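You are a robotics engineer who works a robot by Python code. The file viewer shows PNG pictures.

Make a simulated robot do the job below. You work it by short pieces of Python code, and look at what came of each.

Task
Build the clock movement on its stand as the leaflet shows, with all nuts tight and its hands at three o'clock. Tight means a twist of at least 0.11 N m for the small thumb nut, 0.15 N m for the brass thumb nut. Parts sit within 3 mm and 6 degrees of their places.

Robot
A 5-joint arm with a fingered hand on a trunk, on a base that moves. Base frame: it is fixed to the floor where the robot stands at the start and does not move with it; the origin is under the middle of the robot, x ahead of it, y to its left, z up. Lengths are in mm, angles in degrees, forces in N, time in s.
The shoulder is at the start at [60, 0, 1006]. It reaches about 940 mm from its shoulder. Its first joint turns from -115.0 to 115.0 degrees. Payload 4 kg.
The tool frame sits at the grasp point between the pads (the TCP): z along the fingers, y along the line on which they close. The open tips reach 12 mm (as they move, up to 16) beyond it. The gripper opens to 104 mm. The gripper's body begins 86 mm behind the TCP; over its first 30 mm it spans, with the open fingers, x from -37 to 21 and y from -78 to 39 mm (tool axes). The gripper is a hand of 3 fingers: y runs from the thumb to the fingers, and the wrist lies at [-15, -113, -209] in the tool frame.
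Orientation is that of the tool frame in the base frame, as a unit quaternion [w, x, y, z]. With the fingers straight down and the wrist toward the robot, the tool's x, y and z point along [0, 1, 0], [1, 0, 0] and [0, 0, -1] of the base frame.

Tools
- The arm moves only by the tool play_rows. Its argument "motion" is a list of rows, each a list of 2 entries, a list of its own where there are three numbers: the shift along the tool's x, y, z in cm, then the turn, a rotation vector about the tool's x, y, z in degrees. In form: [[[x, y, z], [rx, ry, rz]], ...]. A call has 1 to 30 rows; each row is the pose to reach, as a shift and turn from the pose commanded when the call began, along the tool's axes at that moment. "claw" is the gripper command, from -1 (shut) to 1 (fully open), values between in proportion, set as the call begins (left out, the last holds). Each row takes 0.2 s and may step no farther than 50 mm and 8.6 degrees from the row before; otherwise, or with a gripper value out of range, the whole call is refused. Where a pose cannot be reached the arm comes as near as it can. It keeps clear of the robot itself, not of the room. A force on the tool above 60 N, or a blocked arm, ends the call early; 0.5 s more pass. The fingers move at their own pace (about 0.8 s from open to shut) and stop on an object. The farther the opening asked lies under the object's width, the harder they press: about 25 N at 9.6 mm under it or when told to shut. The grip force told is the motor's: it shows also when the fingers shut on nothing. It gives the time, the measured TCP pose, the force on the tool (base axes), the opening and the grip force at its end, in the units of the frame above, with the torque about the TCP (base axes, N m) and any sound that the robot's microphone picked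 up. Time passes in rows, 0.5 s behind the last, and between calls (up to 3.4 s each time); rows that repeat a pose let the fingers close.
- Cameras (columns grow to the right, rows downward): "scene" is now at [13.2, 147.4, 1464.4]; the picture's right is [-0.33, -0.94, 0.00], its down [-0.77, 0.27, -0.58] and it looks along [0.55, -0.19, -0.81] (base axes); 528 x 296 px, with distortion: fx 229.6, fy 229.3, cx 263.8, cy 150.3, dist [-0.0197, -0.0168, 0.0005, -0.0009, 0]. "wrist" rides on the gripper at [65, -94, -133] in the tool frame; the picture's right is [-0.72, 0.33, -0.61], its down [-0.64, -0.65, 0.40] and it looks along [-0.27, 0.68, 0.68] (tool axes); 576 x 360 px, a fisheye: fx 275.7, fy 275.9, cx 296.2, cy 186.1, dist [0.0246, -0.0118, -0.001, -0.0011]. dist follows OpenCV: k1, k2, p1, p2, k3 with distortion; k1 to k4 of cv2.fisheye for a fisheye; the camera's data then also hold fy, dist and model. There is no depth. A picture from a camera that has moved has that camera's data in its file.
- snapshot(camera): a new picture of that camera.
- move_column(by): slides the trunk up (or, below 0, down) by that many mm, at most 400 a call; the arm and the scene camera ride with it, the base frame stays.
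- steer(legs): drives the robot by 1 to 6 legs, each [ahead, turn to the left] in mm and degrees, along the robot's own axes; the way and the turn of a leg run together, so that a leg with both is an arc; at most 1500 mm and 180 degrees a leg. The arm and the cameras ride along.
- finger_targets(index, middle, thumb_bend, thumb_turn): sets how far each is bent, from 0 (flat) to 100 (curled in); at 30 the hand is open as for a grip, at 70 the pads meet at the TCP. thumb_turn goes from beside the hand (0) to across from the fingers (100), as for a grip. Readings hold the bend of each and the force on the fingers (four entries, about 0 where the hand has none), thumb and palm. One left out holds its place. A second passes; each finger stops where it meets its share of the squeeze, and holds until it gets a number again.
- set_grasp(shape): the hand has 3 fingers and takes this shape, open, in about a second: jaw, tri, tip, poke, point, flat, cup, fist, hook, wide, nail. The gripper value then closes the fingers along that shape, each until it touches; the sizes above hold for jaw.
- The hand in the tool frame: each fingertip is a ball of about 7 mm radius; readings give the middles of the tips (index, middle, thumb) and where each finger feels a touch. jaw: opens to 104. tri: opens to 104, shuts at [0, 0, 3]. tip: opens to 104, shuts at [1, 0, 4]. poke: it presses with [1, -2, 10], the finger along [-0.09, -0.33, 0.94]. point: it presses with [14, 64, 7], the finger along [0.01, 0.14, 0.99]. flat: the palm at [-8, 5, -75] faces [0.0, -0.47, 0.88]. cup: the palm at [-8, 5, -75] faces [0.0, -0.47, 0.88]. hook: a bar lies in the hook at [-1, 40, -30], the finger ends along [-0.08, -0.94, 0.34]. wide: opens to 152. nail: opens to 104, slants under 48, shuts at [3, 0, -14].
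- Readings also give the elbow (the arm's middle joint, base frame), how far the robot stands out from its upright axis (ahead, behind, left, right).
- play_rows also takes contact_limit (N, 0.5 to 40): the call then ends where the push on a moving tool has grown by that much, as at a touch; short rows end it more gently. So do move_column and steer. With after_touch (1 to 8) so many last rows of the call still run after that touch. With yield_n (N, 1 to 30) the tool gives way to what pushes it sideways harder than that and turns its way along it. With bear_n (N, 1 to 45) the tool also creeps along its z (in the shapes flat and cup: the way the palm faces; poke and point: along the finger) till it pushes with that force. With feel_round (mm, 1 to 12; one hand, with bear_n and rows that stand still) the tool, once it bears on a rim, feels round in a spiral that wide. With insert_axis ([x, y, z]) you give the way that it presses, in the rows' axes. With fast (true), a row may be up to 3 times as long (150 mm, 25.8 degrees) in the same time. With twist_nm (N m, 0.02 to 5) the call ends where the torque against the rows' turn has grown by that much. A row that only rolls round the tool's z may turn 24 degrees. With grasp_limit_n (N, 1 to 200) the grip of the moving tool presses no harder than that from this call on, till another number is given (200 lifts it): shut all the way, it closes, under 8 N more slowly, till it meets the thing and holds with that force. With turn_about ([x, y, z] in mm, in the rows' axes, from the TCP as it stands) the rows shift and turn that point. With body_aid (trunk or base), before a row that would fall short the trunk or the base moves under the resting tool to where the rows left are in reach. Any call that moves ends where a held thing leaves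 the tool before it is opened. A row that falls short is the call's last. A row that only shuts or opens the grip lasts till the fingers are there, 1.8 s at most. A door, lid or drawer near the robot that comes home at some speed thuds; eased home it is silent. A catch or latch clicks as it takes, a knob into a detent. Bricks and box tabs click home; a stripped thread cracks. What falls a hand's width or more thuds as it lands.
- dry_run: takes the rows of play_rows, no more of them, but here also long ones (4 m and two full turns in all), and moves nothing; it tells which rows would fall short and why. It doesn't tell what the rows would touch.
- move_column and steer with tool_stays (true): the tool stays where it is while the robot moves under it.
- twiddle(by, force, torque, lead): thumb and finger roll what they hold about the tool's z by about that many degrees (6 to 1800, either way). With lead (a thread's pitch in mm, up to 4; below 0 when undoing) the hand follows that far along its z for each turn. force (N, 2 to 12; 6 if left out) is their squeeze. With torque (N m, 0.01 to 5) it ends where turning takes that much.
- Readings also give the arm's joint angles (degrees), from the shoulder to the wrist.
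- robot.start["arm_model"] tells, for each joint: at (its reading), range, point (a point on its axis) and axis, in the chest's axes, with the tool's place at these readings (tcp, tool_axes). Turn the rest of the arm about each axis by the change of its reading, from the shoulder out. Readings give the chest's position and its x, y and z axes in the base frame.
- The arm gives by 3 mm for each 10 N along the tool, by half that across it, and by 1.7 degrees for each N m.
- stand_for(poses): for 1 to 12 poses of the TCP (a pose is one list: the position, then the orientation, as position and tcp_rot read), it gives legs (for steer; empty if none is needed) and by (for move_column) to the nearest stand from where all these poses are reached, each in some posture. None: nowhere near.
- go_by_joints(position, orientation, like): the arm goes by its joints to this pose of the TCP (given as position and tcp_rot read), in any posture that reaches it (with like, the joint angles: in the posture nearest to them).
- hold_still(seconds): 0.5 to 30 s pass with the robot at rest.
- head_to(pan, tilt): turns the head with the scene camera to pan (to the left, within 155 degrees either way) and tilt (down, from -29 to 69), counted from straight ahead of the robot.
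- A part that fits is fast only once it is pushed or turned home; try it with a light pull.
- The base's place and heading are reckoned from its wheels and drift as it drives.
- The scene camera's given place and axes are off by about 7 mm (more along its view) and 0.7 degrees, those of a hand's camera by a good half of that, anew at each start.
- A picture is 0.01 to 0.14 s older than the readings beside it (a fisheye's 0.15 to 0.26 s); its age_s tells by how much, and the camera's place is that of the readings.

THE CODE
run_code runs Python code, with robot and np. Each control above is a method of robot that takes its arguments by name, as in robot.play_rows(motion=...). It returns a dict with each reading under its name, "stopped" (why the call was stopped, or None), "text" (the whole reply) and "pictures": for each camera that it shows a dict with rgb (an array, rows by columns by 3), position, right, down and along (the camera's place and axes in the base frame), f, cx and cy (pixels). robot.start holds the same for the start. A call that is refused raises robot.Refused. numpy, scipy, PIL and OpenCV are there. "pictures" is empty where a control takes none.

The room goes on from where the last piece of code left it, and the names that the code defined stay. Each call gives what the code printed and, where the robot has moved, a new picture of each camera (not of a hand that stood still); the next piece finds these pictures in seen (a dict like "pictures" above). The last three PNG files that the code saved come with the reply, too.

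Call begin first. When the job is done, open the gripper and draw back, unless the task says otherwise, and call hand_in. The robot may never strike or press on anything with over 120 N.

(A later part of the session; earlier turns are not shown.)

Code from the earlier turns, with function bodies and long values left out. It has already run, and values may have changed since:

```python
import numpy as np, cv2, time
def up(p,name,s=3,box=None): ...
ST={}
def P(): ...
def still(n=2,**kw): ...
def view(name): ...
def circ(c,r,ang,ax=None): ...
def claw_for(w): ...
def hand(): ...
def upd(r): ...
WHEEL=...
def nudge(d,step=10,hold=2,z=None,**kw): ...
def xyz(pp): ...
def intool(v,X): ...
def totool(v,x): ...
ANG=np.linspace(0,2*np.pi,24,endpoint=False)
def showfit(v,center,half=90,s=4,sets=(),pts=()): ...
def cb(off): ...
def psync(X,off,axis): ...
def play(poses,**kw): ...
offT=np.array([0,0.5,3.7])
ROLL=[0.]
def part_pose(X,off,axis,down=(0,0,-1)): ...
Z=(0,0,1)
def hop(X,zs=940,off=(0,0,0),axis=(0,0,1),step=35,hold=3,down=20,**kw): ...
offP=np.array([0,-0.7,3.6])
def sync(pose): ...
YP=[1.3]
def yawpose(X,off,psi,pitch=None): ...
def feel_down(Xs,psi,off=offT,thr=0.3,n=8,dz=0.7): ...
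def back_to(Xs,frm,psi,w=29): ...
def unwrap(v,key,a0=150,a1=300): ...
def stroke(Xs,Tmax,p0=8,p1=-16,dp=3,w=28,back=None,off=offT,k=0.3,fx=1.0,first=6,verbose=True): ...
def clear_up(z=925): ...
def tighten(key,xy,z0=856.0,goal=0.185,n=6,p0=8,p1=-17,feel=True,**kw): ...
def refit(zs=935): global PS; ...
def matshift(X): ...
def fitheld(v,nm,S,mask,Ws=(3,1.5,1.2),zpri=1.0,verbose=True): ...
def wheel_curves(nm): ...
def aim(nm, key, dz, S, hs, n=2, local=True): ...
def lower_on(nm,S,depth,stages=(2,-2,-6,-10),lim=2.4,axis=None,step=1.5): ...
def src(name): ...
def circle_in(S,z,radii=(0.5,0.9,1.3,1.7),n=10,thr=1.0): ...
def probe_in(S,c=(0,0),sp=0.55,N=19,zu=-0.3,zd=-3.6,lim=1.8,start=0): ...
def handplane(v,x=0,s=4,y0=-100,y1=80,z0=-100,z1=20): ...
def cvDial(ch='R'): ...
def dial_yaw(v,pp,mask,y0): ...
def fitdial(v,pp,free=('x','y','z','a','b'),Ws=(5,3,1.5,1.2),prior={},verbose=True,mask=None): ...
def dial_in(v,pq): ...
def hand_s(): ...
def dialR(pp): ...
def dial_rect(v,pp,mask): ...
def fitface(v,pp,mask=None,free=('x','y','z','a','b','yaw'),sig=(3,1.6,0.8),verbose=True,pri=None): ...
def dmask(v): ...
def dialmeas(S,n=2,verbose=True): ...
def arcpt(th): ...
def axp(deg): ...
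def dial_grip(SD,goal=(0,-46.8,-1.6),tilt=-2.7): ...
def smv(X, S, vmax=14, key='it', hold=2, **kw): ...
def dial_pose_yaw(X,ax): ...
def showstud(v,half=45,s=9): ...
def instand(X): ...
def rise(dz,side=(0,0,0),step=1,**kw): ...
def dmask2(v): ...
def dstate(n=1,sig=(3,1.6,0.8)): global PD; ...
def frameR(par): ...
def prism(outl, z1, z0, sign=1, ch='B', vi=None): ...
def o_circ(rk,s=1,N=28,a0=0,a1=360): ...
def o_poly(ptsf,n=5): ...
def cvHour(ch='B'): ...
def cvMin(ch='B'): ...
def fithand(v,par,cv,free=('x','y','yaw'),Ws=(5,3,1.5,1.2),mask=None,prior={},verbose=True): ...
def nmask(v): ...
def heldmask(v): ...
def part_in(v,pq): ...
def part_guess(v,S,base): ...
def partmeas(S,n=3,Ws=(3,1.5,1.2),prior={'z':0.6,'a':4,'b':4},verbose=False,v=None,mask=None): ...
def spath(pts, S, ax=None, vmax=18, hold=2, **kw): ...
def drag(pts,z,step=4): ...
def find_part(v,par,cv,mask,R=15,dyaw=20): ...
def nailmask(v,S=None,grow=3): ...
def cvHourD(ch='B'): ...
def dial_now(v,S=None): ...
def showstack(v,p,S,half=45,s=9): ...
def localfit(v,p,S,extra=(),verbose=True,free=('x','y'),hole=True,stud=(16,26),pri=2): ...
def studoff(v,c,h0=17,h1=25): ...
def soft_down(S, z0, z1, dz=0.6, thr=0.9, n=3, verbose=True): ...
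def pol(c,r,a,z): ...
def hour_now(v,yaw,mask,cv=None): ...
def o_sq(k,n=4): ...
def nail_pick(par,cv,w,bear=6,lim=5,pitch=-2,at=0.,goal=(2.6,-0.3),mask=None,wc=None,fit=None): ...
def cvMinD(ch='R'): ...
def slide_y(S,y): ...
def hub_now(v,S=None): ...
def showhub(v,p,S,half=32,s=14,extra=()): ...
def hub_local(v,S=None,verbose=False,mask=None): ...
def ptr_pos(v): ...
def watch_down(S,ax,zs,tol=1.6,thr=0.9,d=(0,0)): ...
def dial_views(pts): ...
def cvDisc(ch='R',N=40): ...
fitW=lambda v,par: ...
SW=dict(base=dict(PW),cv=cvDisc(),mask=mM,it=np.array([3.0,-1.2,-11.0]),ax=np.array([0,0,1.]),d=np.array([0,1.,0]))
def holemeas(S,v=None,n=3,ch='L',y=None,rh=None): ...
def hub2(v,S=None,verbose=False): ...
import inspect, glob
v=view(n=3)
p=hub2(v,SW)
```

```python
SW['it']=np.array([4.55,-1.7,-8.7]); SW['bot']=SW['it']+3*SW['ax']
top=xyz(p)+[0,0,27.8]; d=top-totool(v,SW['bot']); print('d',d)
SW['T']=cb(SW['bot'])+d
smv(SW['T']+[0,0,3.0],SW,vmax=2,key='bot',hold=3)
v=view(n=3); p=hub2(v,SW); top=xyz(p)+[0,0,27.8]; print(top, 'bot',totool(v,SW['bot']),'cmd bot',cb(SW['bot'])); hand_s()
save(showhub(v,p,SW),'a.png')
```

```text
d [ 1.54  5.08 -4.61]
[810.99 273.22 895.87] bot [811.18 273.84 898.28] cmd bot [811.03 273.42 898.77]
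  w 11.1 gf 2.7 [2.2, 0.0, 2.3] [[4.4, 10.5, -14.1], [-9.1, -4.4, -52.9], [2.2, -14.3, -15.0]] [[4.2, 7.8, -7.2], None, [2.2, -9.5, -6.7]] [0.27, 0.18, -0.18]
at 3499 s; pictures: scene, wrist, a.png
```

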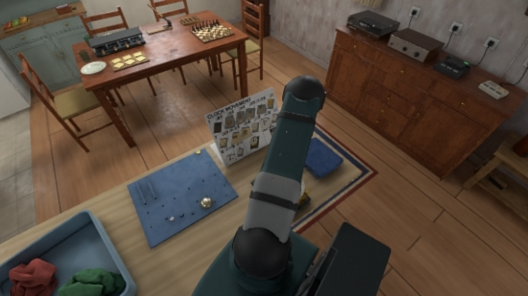

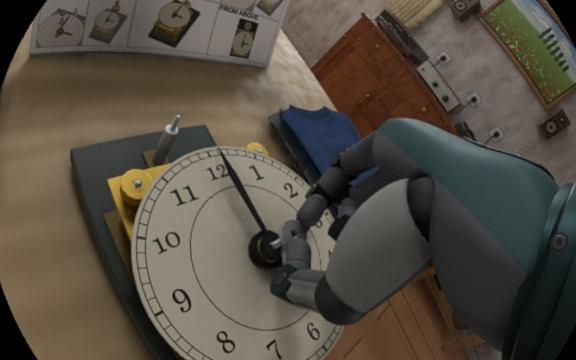

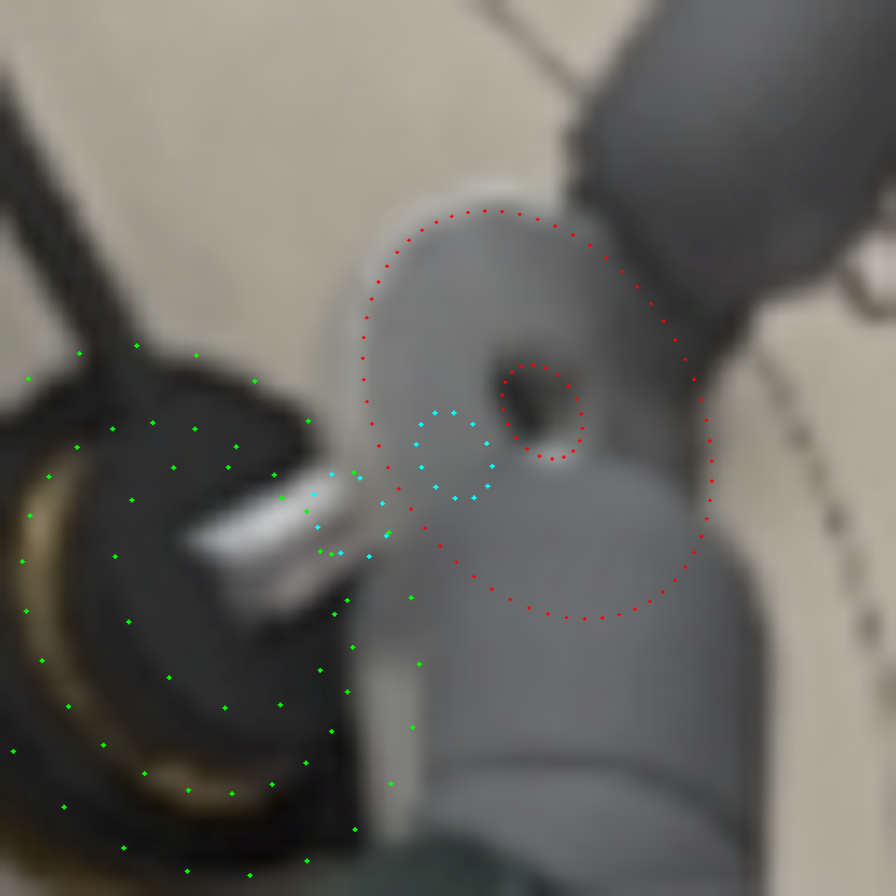

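```python
def ray_target(v,S,top,t):
    r=S['bot']-CP; r=r/np.linalg.norm(r)
    d=top-totool(v,S['bot']+t*r); return cb(S['bot'])+d
ims=[]
for t in (3.0,2.0,1.2):
    X=ray_target(v,SW,top,t)
    play([part_pose(X,SW['bot'],SW['ax'])]*4); F=np.array(ST['mean force'])
    v=view(n=2); p=hub2(v,SW); top=xyz(p)+[0,0,27.8]
    print(t,'F',F,'top in tool - bot',intool(v,top)-SW['bot'],'cmd',cb(SW['bot']),'top',top); hand_s()
    ims.append(showhub(v,p,SW,half=28,s=10))
    if F[2]>0.8: break
save(np.hstack(ims),'a.png')
```

```text
3.0 F [ 0.13  0.42 -0.01] top in tool - bot [-0.52  1.43  2.51] cmd [811.09 270.76 898.54] top [810.74 272.26 896.1 ]
  w 11.1 gf 3.1 [3.2, 0.0, 3.2] [[4.2, 11.9, -13.7], [-9.1, -4.4, -52.9], [2.2, -14.3, -15.0]] [[2.4, 6.2, -7.2], None, [1.9, -9.5, -8.0]] [0.13, 0.42, -0.01]
2.0 F [-0.23  0.58  0.15] top in tool - bot [-0.53  1.45  1.28] cmd [810.64 270.95 897.58] top [810.6  272.73 896.15]
  w 10.5 gf 3.3 [2.6, 0.0, 2.6] [[2.8, 12.0, -13.3], [-9.1, -4.4, -52.9], [2.3, -13.9, -15.7]] [[2.1, 8.2, -7.4], None, [1.6, -8.8, -7.9]] [-0.23, 0.58, 0.15]
1.2 F [-0.17 -0.1  -0.04] top in tool - bot [-1.03 -0.23  1.1 ] cmd [810.2  271.65 897.26] top [811.25 272.33 896.48]
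  w 11.0 gf 3.5 [2.4, 0.0, 2.4] [[2.8, 12.0, -13.3], [-9.1, -4.4, -52.9], [2.5, -15.7, -14.3]] [[0.7, 6.8, -8.3], None, [2.1, -10.5, -6.3]] [-0.17, -0.1, -0.04]
at 3502 s; pictures: scene, wrist, a.png
```

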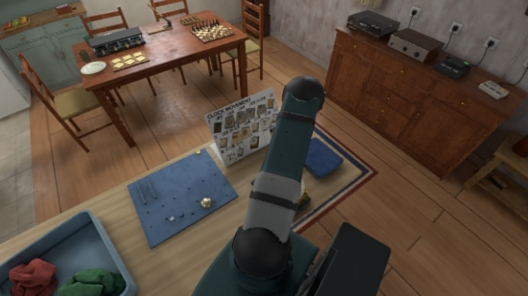

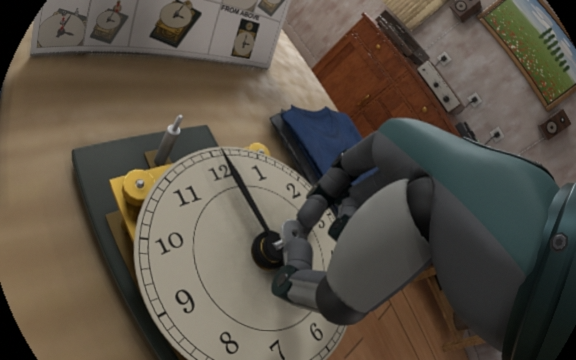

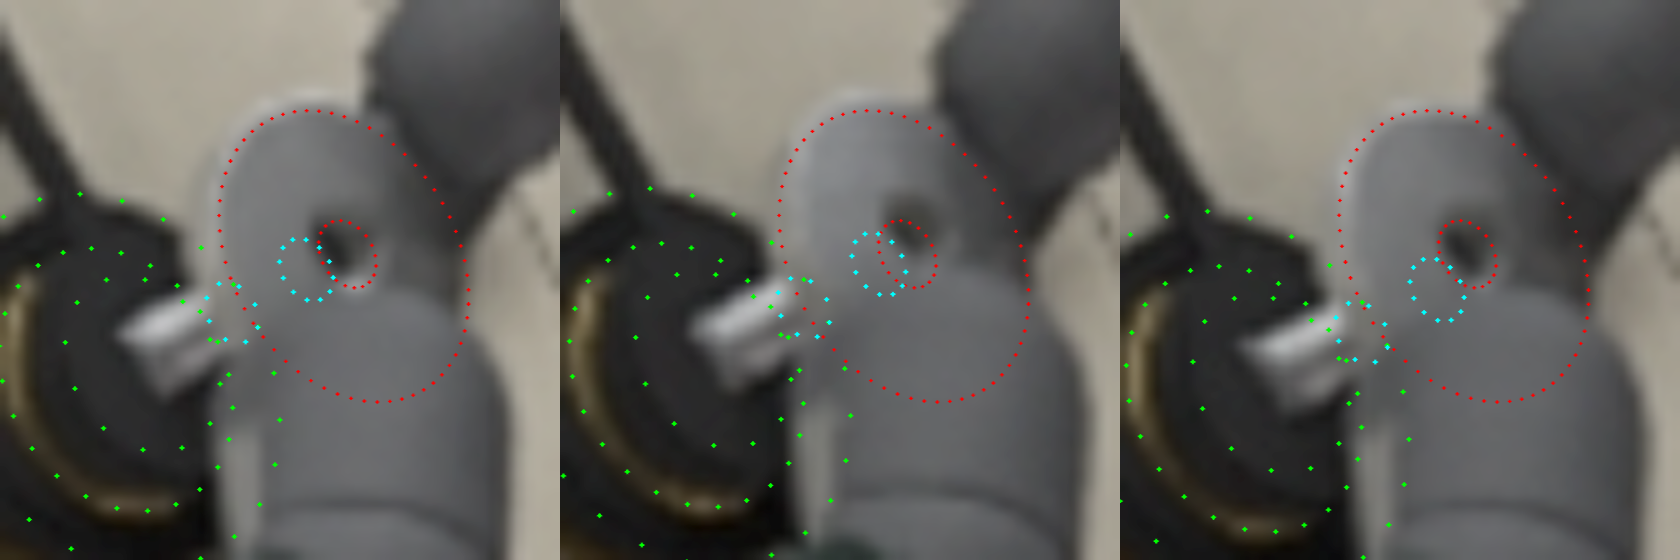

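```python
SW['T']=np.array([810.55,272.25,896.1])
play([part_pose(SW['T']+[0,0,1.0],SW['bot'],SW['ax'])]*2)
ims=[]
def wstep(S,z,d=(0,0),n=3,show=True):
    play([part_pose(S['T']+[d[0],d[1],z],S['bot'],S['ax'])]*(n+1)); F=np.array(ST['mean force'])
    v=view(n=1); p=hub2(v,S); top=xyz(p)+[0,0,27.8]
    print('z',z,'F',F,'top-bot',intool(v,top)-S['bot'],[ST['finger forces'][i] for i in (0,4)],'w',ST['opening'] if 'opening' in ST else '')
    ims.append(showhub(v,p,S,half=28,s=8)); return F
for z in (0,-0.8,-1.6,-2.4):
    F=wstep(SW,z)
    if F[2]>0.8: break
save(np.hstack(ims),'a.png')
```

```text
z 0 F [ 0.09  0.13 -0.03] top-bot [-0.07 -0.53 -0.1 ] [2.4, 2.4] w 
z -0.8 F [ 0.16  0.27 -0.18] top-bot [-0.98 -0.16 -1.15] [2.4, 2.4] w 
z -1.6 F [-0.15 -0.11 -0.04] top-bot [-0.61  0.78 -2.1 ] [2.5, 2.4] w 
z -2.4 F [-0.07 -0.04  0.02] top-bot [-0.6   0.77 -2.19] [3.5, 3.4] w
at 3506 s; pictures: scene, wrist, a.png
```

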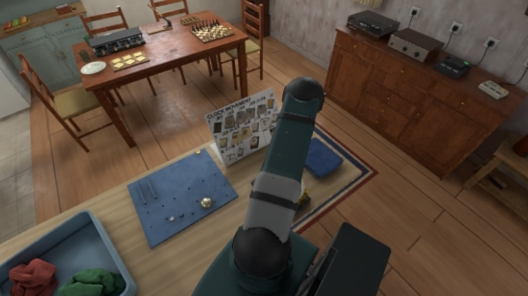

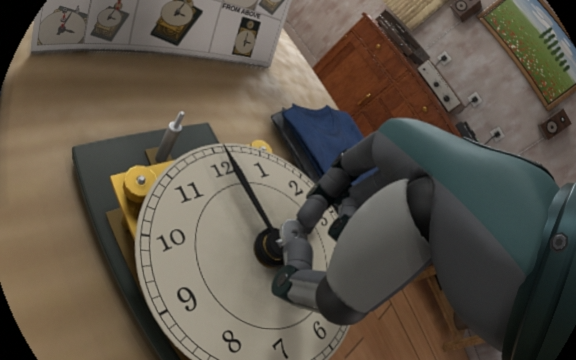

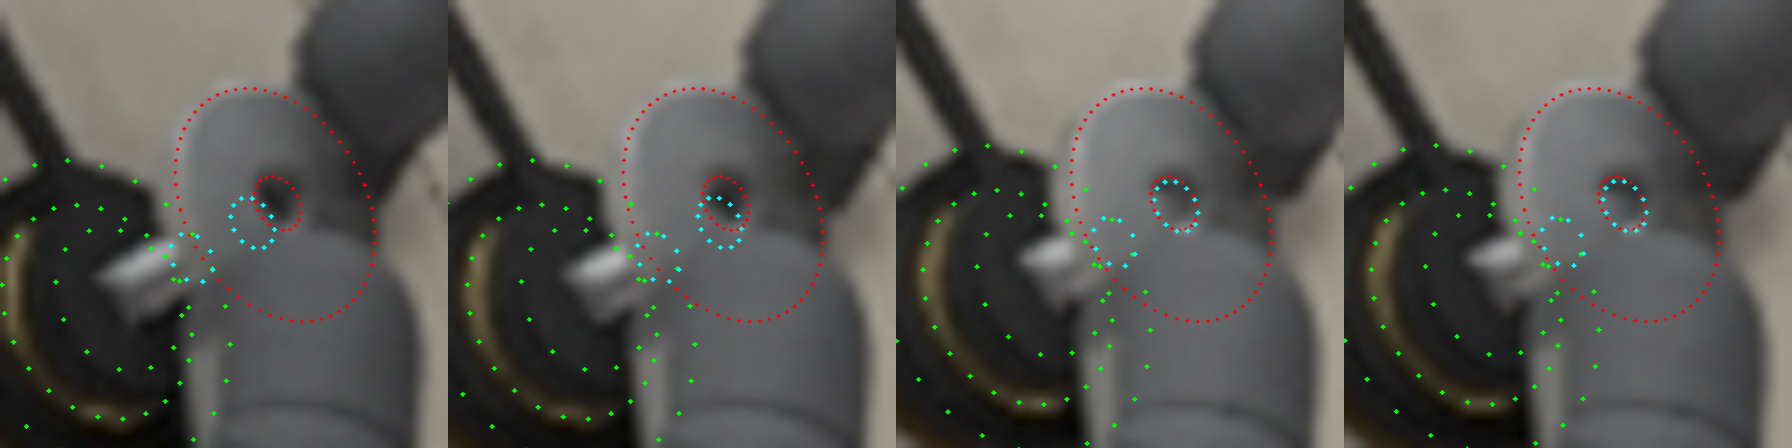

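```python
ims=[]
for z in (-3.2,-4.0,-4.8,-5.6):
    F=wstep(SW,z)
    if F[2]>0.8: break
save(np.hstack(ims),'a.png'); save(gain(up(view(n=3),None,12,(255,195,335,275)),1.4),'b.png')
```

```text
z -3.2 F [0.91 0.68 0.54] top-bot [-0.34  0.77 -3.08] [3.6, 3.6] w 
z -4.0 F [1.41 1.02 0.61] top-bot [-0.29  0.8  -3.92] [3.6, 3.6] w 
z -4.8 F [1.54 1.01 0.79] top-bot [-0.24  0.84 -4.73] [3.7, 3.5] w 
z -5.6 F [-0.01 -0.43 -0.09] top-bot [-0.38  0.85 -5.83] [3.4, 3.4] w
at 3509 s; pictures: scene, wrist, a.png, b.png
```

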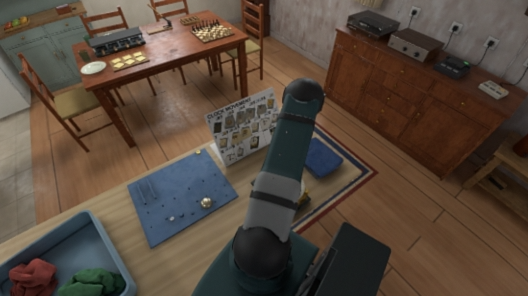

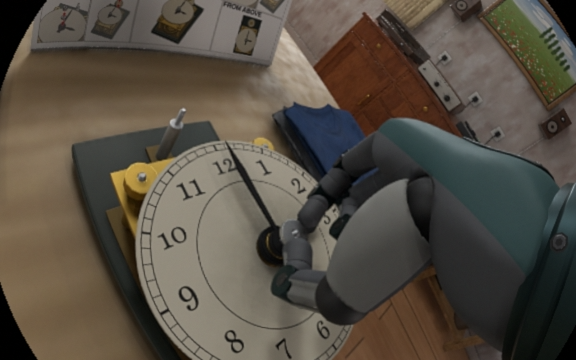

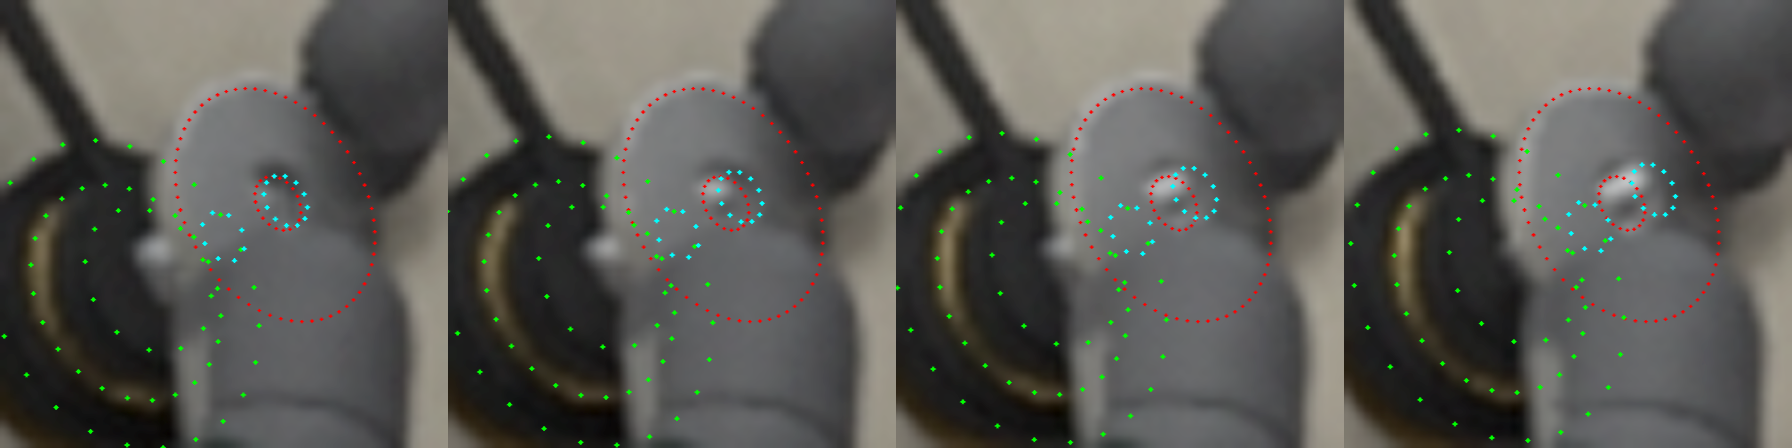

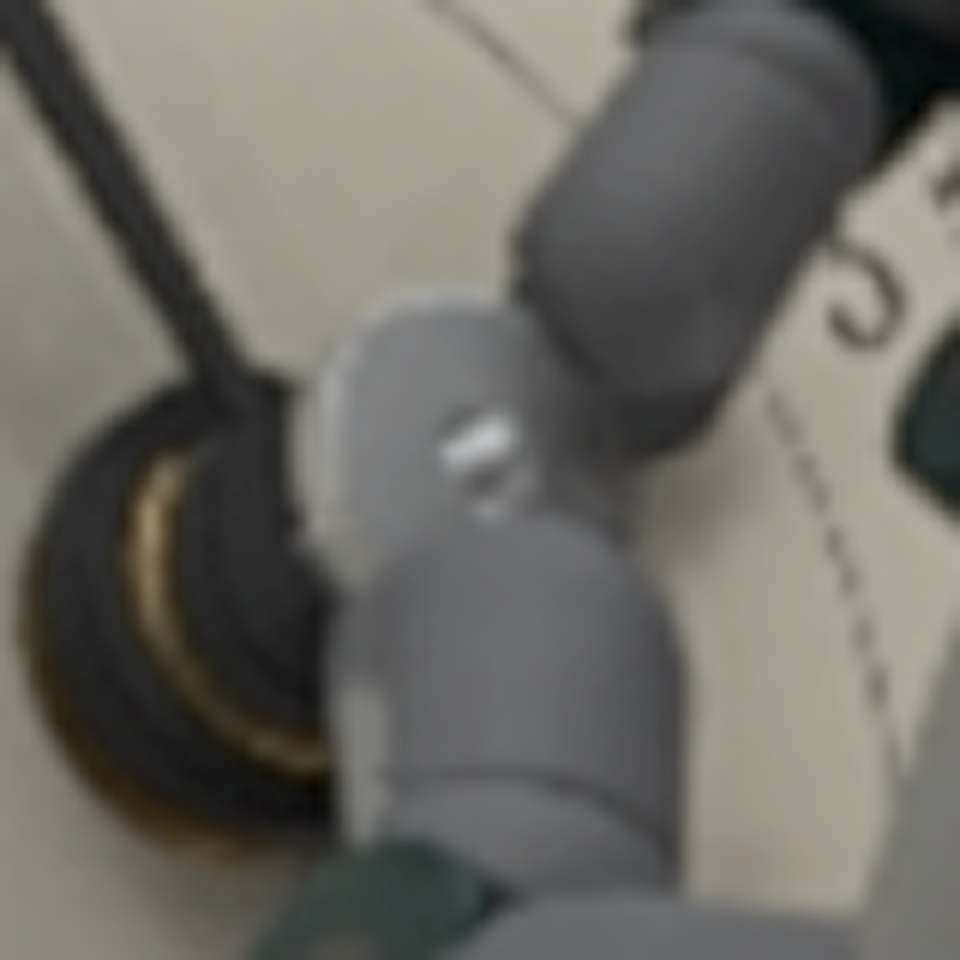

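```python
ims=[]
SW['T']=SW['T']+[0.2,0.15,0]
for z in (-7.5,-9.5,-11.5,-13.0,-14.0,-14.8,-15.6):
    F=wstep(SW,z)
    if F[2]>1.0: break
save(np.hstack(ims[-4:]),'a.png'); save(gain(up(view(n=3),None,12,(255,195,335,275)),1.4),'b.png'); hand_s()
```

```text
z -7.5 F [-0.13 -0.27 -0.16] top-bot [-0.18  1.   -7.76] [3.5, 3.4] w 
z -9.5 F [-0.1  -0.02 -0.02] top-bot [-0.14  1.11 -9.  ] [3.3, 3.4] w 
z -11.5 F [ 0.26  0.83 -0.17] top-bot [ -0.1    1.34 -11.19] [3.5, 3.4] w 
z -13.0 F [0.1  0.02 0.09] top-bot [ -0.05   1.31 -12.92] [3.4, 3.4] w 
z -14.0 F [-0.17  0.1   0.05] top-bot [ -0.04   1.23 -14.03] [3.4, 3.5] w 
z -14.8 F [0.31 0.06 0.8 ] top-bot [  0.02   1.33 -14.85] [3.2, 3.4] w 
z -15.6 F [ 0.41 -0.07  1.97] top-bot [  0.     1.39 -15.3 ] [3.9, 4.3] w 
  w 11.5 gf 3.3 [3.9, 0.0, 4.3] [[2.7, 11.2, -14.0], [-8.0, -2.2, -54.4], [2.0, -15.3, -15.8]] [[1.1, 7.3, -7.5], None, [1.9, -10.0, -8.1]] [0.41, -0.07, 1.97]
at 3516 s; pictures: scene, wrist, a.png, b.png
```

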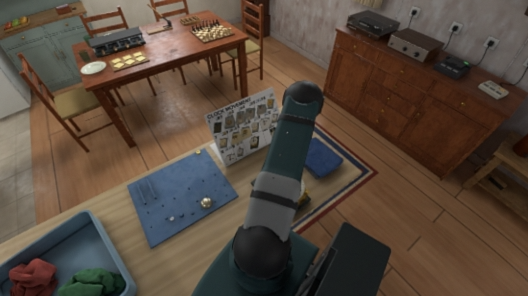

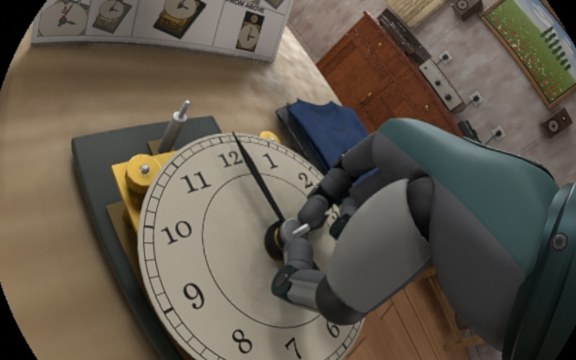

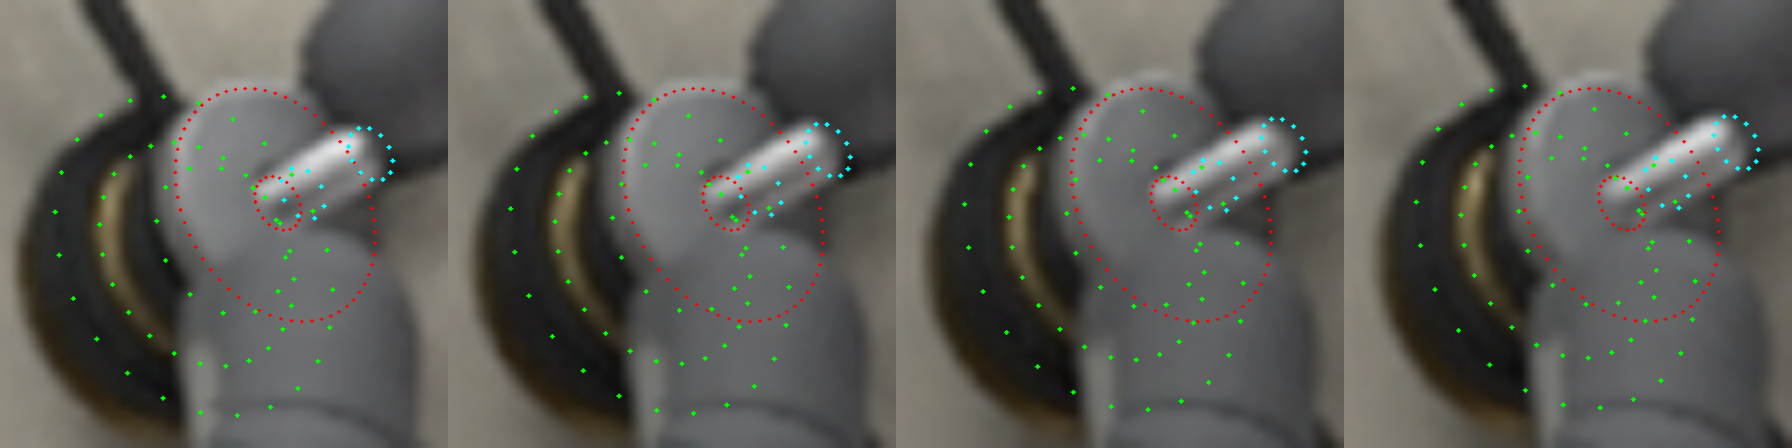

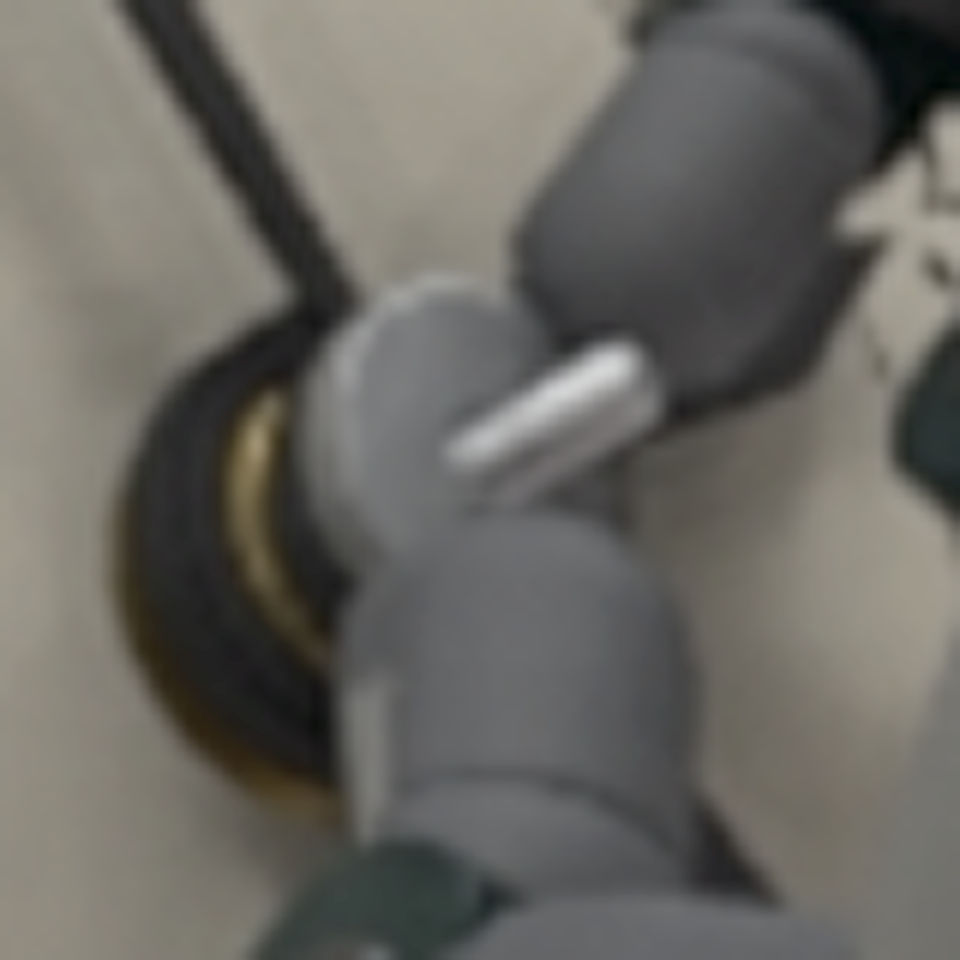

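```python
play([part_pose(SW['T']+[0,0,-14.2],SW['bot'],SW['ax'])]*2)
still(5,claw=claw_for(20)); hand_s()
r=nudge([0,0,25],step=3,hold=2); hand_s()
v=view(n=3); save(gain(up(v,None,10,(215,190,335,300)),1.4),'a.png'); print(P())
```

```text
w 20.2 gf 0.2 [0.0, 0.0, 0.0] [[2.0, 17.2, -13.2], [-8.6, -3.6, -47.2], [2.9, -18.4, -15.4]] None [0.05, 0.0, -0.1]
  w 20.2 gf 0.1 [0.0, 0.0, 0.0] [[2.0, 17.2, -13.2], [-8.6, -3.6, -47.2], [2.9, -18.4, -15.4]] None [-0.04, 0.08, 0.11]
[812.7 275.6 901.8]
at 3520 s; pictures: scene, wrist, a.png
```

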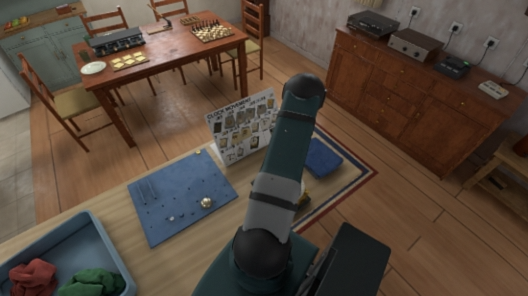

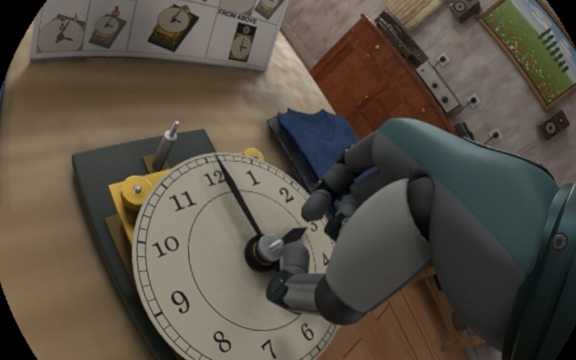

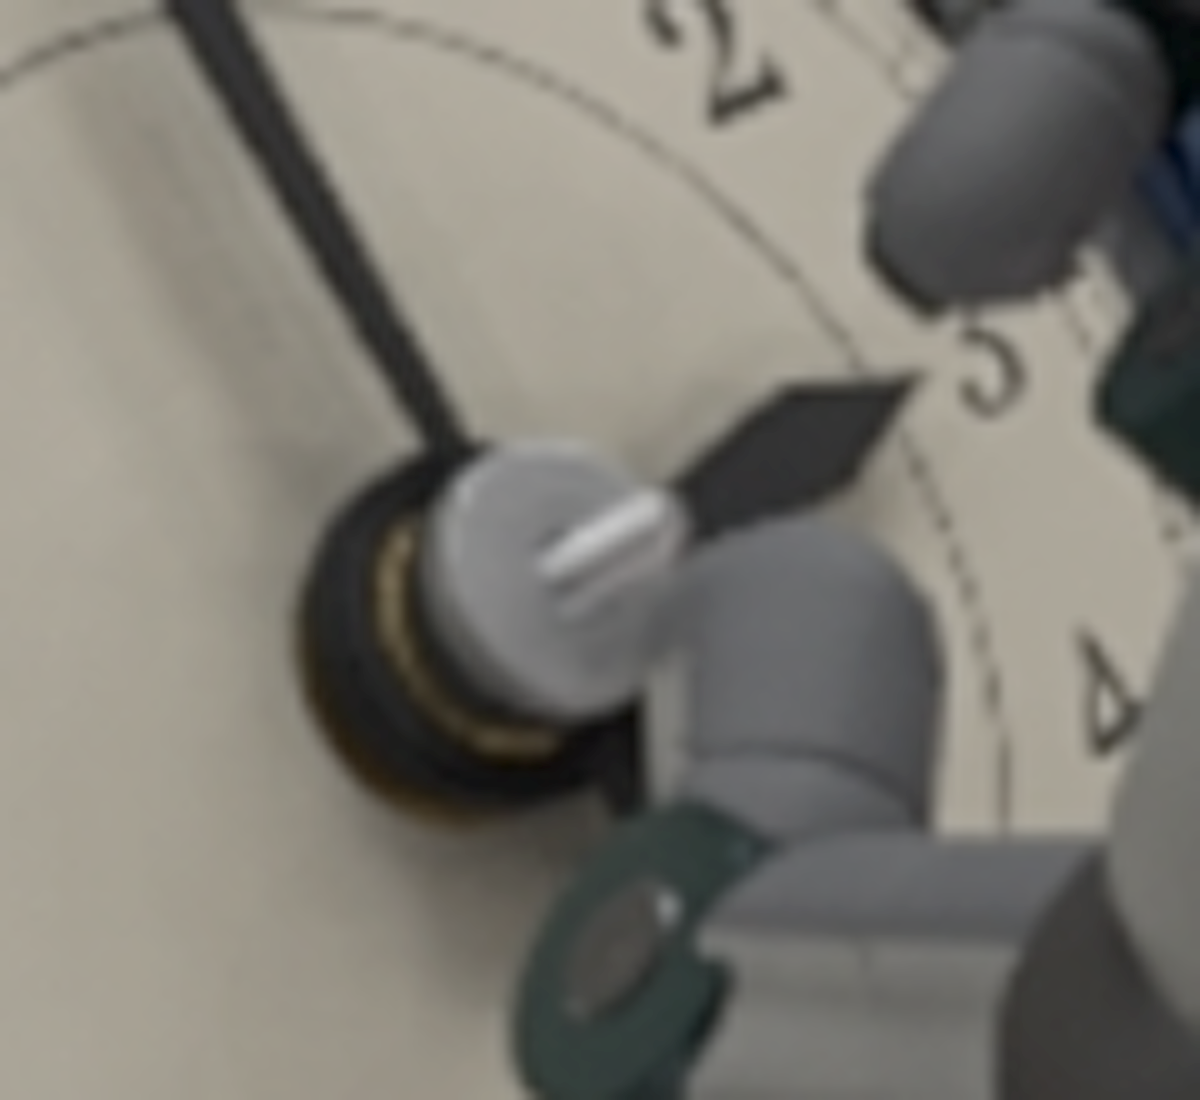

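```python
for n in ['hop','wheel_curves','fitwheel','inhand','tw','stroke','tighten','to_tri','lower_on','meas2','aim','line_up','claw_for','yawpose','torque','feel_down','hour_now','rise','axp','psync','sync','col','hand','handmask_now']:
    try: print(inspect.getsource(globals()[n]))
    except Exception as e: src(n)
print(WHEEL['nut'], offP, offT)
```

```text
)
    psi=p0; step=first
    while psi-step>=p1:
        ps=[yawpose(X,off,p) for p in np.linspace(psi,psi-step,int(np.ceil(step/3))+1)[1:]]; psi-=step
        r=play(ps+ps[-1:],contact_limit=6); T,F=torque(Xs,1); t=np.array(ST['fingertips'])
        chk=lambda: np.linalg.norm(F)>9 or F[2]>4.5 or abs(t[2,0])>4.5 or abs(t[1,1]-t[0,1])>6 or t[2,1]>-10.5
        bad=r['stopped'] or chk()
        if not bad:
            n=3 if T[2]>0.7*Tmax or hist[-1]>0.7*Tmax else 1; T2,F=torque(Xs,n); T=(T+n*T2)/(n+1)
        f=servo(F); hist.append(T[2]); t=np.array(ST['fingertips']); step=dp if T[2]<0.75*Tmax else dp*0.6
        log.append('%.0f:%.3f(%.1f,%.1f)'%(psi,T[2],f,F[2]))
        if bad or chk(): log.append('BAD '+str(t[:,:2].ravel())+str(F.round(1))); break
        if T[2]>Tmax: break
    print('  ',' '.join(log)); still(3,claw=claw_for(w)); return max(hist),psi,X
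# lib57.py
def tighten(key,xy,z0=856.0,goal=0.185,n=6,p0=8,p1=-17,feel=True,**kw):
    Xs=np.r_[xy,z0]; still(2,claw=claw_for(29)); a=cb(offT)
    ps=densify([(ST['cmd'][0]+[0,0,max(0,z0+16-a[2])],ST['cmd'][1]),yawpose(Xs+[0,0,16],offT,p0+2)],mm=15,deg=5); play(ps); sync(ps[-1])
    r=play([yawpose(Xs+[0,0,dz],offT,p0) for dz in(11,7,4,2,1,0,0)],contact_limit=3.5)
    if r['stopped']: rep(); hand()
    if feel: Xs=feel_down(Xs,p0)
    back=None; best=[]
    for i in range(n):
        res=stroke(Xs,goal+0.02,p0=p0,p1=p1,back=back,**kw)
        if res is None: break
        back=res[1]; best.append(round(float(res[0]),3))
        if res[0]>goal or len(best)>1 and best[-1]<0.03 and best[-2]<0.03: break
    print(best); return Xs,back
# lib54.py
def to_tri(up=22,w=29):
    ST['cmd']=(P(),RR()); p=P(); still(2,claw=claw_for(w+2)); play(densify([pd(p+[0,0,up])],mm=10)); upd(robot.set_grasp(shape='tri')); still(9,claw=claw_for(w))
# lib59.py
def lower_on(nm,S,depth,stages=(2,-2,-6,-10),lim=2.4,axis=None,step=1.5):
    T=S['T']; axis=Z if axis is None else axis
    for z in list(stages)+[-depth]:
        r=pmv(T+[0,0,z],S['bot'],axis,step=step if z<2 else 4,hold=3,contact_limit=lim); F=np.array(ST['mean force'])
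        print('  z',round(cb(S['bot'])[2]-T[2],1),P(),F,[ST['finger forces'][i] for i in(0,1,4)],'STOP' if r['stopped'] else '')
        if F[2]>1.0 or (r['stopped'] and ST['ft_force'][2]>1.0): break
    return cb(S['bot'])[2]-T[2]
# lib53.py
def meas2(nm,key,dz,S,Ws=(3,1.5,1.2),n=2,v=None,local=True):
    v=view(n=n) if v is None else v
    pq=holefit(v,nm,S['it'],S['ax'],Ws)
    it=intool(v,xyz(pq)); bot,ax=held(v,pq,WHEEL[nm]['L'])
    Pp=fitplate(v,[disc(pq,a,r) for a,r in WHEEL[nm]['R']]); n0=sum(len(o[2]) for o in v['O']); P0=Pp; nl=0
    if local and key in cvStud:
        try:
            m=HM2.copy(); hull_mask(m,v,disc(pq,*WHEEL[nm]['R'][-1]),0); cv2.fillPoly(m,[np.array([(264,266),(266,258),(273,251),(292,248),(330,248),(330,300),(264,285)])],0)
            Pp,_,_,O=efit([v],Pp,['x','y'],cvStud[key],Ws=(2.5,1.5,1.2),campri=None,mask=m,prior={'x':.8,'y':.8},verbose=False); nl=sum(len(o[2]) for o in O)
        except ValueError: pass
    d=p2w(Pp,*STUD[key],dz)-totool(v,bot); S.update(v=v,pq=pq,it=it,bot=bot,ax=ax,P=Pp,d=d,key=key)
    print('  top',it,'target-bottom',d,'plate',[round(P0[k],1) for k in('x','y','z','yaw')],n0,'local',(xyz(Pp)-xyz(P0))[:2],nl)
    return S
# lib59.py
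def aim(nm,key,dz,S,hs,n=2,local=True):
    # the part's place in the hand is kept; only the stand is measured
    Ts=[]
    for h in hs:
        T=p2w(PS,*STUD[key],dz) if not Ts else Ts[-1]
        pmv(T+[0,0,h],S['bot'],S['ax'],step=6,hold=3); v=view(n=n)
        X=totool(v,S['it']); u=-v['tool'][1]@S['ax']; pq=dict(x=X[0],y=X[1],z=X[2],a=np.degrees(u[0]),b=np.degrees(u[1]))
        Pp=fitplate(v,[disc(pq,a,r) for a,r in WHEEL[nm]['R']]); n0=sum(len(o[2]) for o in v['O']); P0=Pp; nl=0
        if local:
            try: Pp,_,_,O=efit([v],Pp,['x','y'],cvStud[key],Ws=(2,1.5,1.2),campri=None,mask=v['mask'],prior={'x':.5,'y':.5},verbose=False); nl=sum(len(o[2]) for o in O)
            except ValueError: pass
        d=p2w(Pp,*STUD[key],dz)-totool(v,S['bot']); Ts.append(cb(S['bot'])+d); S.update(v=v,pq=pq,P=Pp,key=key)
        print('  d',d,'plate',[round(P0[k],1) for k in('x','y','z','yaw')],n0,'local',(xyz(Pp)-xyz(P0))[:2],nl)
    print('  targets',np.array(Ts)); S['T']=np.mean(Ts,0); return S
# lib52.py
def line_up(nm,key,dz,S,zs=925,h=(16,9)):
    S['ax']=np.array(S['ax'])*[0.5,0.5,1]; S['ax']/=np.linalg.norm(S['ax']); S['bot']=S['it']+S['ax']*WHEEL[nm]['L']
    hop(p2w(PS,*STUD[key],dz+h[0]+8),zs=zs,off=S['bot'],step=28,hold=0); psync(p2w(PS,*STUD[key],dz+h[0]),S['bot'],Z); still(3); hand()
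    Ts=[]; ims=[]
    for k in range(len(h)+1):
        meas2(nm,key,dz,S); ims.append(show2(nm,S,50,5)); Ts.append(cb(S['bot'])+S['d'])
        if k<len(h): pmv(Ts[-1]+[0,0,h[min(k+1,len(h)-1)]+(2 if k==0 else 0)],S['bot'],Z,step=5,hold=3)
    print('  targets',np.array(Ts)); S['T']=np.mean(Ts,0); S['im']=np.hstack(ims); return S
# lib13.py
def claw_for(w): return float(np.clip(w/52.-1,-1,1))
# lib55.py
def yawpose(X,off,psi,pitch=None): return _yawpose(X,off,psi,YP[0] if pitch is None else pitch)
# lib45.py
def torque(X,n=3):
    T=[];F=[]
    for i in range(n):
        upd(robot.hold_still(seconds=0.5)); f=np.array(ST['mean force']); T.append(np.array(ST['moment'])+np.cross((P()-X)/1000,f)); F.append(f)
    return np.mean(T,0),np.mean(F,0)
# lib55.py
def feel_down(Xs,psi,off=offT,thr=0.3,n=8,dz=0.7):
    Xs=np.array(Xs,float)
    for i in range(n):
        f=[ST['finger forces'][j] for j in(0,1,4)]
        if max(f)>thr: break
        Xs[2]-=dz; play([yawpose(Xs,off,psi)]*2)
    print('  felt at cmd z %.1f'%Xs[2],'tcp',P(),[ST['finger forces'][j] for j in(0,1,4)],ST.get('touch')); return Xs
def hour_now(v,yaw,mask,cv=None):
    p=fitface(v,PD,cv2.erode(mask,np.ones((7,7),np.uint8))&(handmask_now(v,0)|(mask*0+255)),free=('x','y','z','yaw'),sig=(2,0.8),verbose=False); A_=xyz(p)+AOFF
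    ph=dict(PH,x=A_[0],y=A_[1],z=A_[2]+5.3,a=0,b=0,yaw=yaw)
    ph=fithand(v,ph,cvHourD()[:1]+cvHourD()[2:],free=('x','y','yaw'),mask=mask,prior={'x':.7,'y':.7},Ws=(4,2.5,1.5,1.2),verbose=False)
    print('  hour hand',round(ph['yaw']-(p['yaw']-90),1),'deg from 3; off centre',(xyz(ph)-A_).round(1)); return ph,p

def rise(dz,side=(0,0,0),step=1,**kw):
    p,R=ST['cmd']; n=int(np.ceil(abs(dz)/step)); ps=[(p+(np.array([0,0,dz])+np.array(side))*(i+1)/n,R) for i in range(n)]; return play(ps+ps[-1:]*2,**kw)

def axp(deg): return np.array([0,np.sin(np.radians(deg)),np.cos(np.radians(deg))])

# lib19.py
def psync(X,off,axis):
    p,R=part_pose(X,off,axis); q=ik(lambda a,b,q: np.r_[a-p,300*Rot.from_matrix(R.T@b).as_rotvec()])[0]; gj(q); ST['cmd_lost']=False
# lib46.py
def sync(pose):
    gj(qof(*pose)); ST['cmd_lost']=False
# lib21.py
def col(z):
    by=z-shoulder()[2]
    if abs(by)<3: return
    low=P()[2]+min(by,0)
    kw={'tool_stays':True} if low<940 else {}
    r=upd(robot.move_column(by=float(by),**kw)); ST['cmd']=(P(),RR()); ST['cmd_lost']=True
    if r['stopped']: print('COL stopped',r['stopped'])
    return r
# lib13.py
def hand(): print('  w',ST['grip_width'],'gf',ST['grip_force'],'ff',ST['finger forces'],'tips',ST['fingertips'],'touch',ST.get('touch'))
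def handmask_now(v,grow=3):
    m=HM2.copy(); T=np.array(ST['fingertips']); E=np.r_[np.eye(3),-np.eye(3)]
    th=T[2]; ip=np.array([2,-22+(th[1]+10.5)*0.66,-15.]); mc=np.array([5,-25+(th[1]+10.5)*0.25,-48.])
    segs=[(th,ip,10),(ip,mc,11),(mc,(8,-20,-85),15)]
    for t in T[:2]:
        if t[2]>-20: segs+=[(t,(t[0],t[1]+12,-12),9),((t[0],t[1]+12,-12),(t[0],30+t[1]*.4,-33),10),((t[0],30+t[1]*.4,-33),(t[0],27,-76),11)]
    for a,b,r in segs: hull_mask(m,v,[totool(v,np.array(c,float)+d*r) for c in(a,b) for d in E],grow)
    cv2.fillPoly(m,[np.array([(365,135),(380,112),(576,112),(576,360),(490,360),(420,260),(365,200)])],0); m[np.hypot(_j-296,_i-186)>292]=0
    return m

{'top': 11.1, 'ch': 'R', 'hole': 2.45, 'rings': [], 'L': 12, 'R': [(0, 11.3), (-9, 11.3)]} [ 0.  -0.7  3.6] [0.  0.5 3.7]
at 3520 s; pictures: none, as the robot has not moved
```

```python
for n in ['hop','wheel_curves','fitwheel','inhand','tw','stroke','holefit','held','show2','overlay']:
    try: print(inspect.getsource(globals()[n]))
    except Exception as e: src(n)
print(YP,ROLL)
```

```text
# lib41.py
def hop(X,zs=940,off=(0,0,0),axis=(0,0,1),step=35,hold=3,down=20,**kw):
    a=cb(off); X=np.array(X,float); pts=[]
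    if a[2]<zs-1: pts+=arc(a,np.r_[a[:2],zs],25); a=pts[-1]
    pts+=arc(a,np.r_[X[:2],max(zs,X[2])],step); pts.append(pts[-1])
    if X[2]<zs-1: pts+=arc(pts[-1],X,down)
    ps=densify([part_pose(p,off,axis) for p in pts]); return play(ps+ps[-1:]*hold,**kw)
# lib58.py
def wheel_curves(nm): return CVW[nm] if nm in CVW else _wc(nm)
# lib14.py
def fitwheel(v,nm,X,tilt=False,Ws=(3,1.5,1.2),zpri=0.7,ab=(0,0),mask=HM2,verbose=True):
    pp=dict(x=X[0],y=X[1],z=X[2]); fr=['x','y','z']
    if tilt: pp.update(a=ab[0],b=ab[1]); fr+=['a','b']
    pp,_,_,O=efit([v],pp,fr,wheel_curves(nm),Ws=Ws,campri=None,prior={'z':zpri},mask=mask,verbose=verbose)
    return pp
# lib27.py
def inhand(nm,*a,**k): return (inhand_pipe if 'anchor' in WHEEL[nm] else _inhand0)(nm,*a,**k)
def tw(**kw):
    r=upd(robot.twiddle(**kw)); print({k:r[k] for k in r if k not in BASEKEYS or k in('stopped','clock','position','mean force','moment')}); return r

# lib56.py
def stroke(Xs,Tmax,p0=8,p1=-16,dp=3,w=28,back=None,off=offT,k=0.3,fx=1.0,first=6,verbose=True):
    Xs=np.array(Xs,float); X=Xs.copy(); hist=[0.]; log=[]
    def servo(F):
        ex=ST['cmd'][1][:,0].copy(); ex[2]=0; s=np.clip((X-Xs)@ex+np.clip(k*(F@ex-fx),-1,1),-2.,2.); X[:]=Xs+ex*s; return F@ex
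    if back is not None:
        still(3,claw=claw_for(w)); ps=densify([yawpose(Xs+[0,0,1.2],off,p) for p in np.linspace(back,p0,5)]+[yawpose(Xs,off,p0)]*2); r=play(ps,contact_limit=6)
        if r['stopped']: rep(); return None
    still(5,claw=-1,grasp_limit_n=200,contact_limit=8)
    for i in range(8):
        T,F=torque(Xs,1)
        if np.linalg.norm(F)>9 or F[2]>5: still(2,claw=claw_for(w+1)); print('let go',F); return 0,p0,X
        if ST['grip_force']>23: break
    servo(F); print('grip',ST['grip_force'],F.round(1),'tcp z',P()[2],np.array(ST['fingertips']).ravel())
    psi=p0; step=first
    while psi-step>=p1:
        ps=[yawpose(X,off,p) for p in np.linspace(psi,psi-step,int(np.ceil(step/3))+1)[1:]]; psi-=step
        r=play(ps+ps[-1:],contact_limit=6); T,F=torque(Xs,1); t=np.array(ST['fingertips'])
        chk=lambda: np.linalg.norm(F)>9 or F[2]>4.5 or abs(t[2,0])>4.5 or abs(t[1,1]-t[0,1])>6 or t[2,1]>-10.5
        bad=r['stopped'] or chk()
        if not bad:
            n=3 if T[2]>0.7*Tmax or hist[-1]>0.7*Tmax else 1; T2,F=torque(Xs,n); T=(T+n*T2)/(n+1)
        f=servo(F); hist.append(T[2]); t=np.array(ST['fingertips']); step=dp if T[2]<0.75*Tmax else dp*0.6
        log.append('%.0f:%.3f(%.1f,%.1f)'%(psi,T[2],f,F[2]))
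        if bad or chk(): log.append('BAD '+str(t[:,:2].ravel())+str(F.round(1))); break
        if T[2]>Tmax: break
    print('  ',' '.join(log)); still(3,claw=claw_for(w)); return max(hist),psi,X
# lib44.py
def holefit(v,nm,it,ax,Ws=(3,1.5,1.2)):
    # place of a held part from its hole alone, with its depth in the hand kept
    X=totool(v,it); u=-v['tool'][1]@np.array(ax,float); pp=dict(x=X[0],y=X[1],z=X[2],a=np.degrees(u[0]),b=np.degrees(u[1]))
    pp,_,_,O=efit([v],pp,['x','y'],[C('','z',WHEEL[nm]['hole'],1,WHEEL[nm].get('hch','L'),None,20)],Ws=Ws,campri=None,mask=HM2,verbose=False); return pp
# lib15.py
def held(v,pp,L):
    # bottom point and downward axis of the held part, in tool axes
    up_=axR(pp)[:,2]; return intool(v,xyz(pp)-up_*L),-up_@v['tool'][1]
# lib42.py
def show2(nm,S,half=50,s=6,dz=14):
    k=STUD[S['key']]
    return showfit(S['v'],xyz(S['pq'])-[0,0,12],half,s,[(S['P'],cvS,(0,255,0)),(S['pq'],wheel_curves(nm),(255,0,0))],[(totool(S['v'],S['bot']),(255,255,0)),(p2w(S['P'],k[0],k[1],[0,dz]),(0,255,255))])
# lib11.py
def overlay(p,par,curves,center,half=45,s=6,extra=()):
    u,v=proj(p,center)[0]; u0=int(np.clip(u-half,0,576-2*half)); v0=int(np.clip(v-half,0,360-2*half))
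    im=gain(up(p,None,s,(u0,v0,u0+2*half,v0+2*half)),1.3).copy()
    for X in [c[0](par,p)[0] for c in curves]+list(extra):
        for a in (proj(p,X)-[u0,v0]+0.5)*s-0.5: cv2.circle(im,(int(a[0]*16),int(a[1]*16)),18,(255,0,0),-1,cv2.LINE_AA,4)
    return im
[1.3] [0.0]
at 3520 s; pictures: none, as the robot has not moved
```

```python
src('_yawpose'); src('_wc'); src('_inhand0')
nudge([0,0,40],step=12,hold=1)
XN=np.array([637,-233,781.8])
hop(np.r_[XN[:2],850],zs=945,off=offP,hold=1)
upd(robot.set_grasp(shape='tip')); still(4,claw=claw_for(34))
psync(XN+[0,0,30],offP,Z); still(3)
v=view(n=4); hand(); print(P())
save(showfit(v,XN,50,10,[],[(circ(XN,8,ANG),(255,0,0))]),'a.png')
```

```text
# none _yawpose
# none _wc
# none _inhand0
  w 36.9 gf 0.0 ff [0.1, 0.1, 0.0, 0.1, 0.1, 0.0] tips [[0.2, 23.6, 4.0], [-8.6, -3.6, -47.2], [0.0, -25.5, 2.8]] touch None
[ 636.6 -233.9  815.8]
at 3532 s; pictures: scene, wrist, a.png
```

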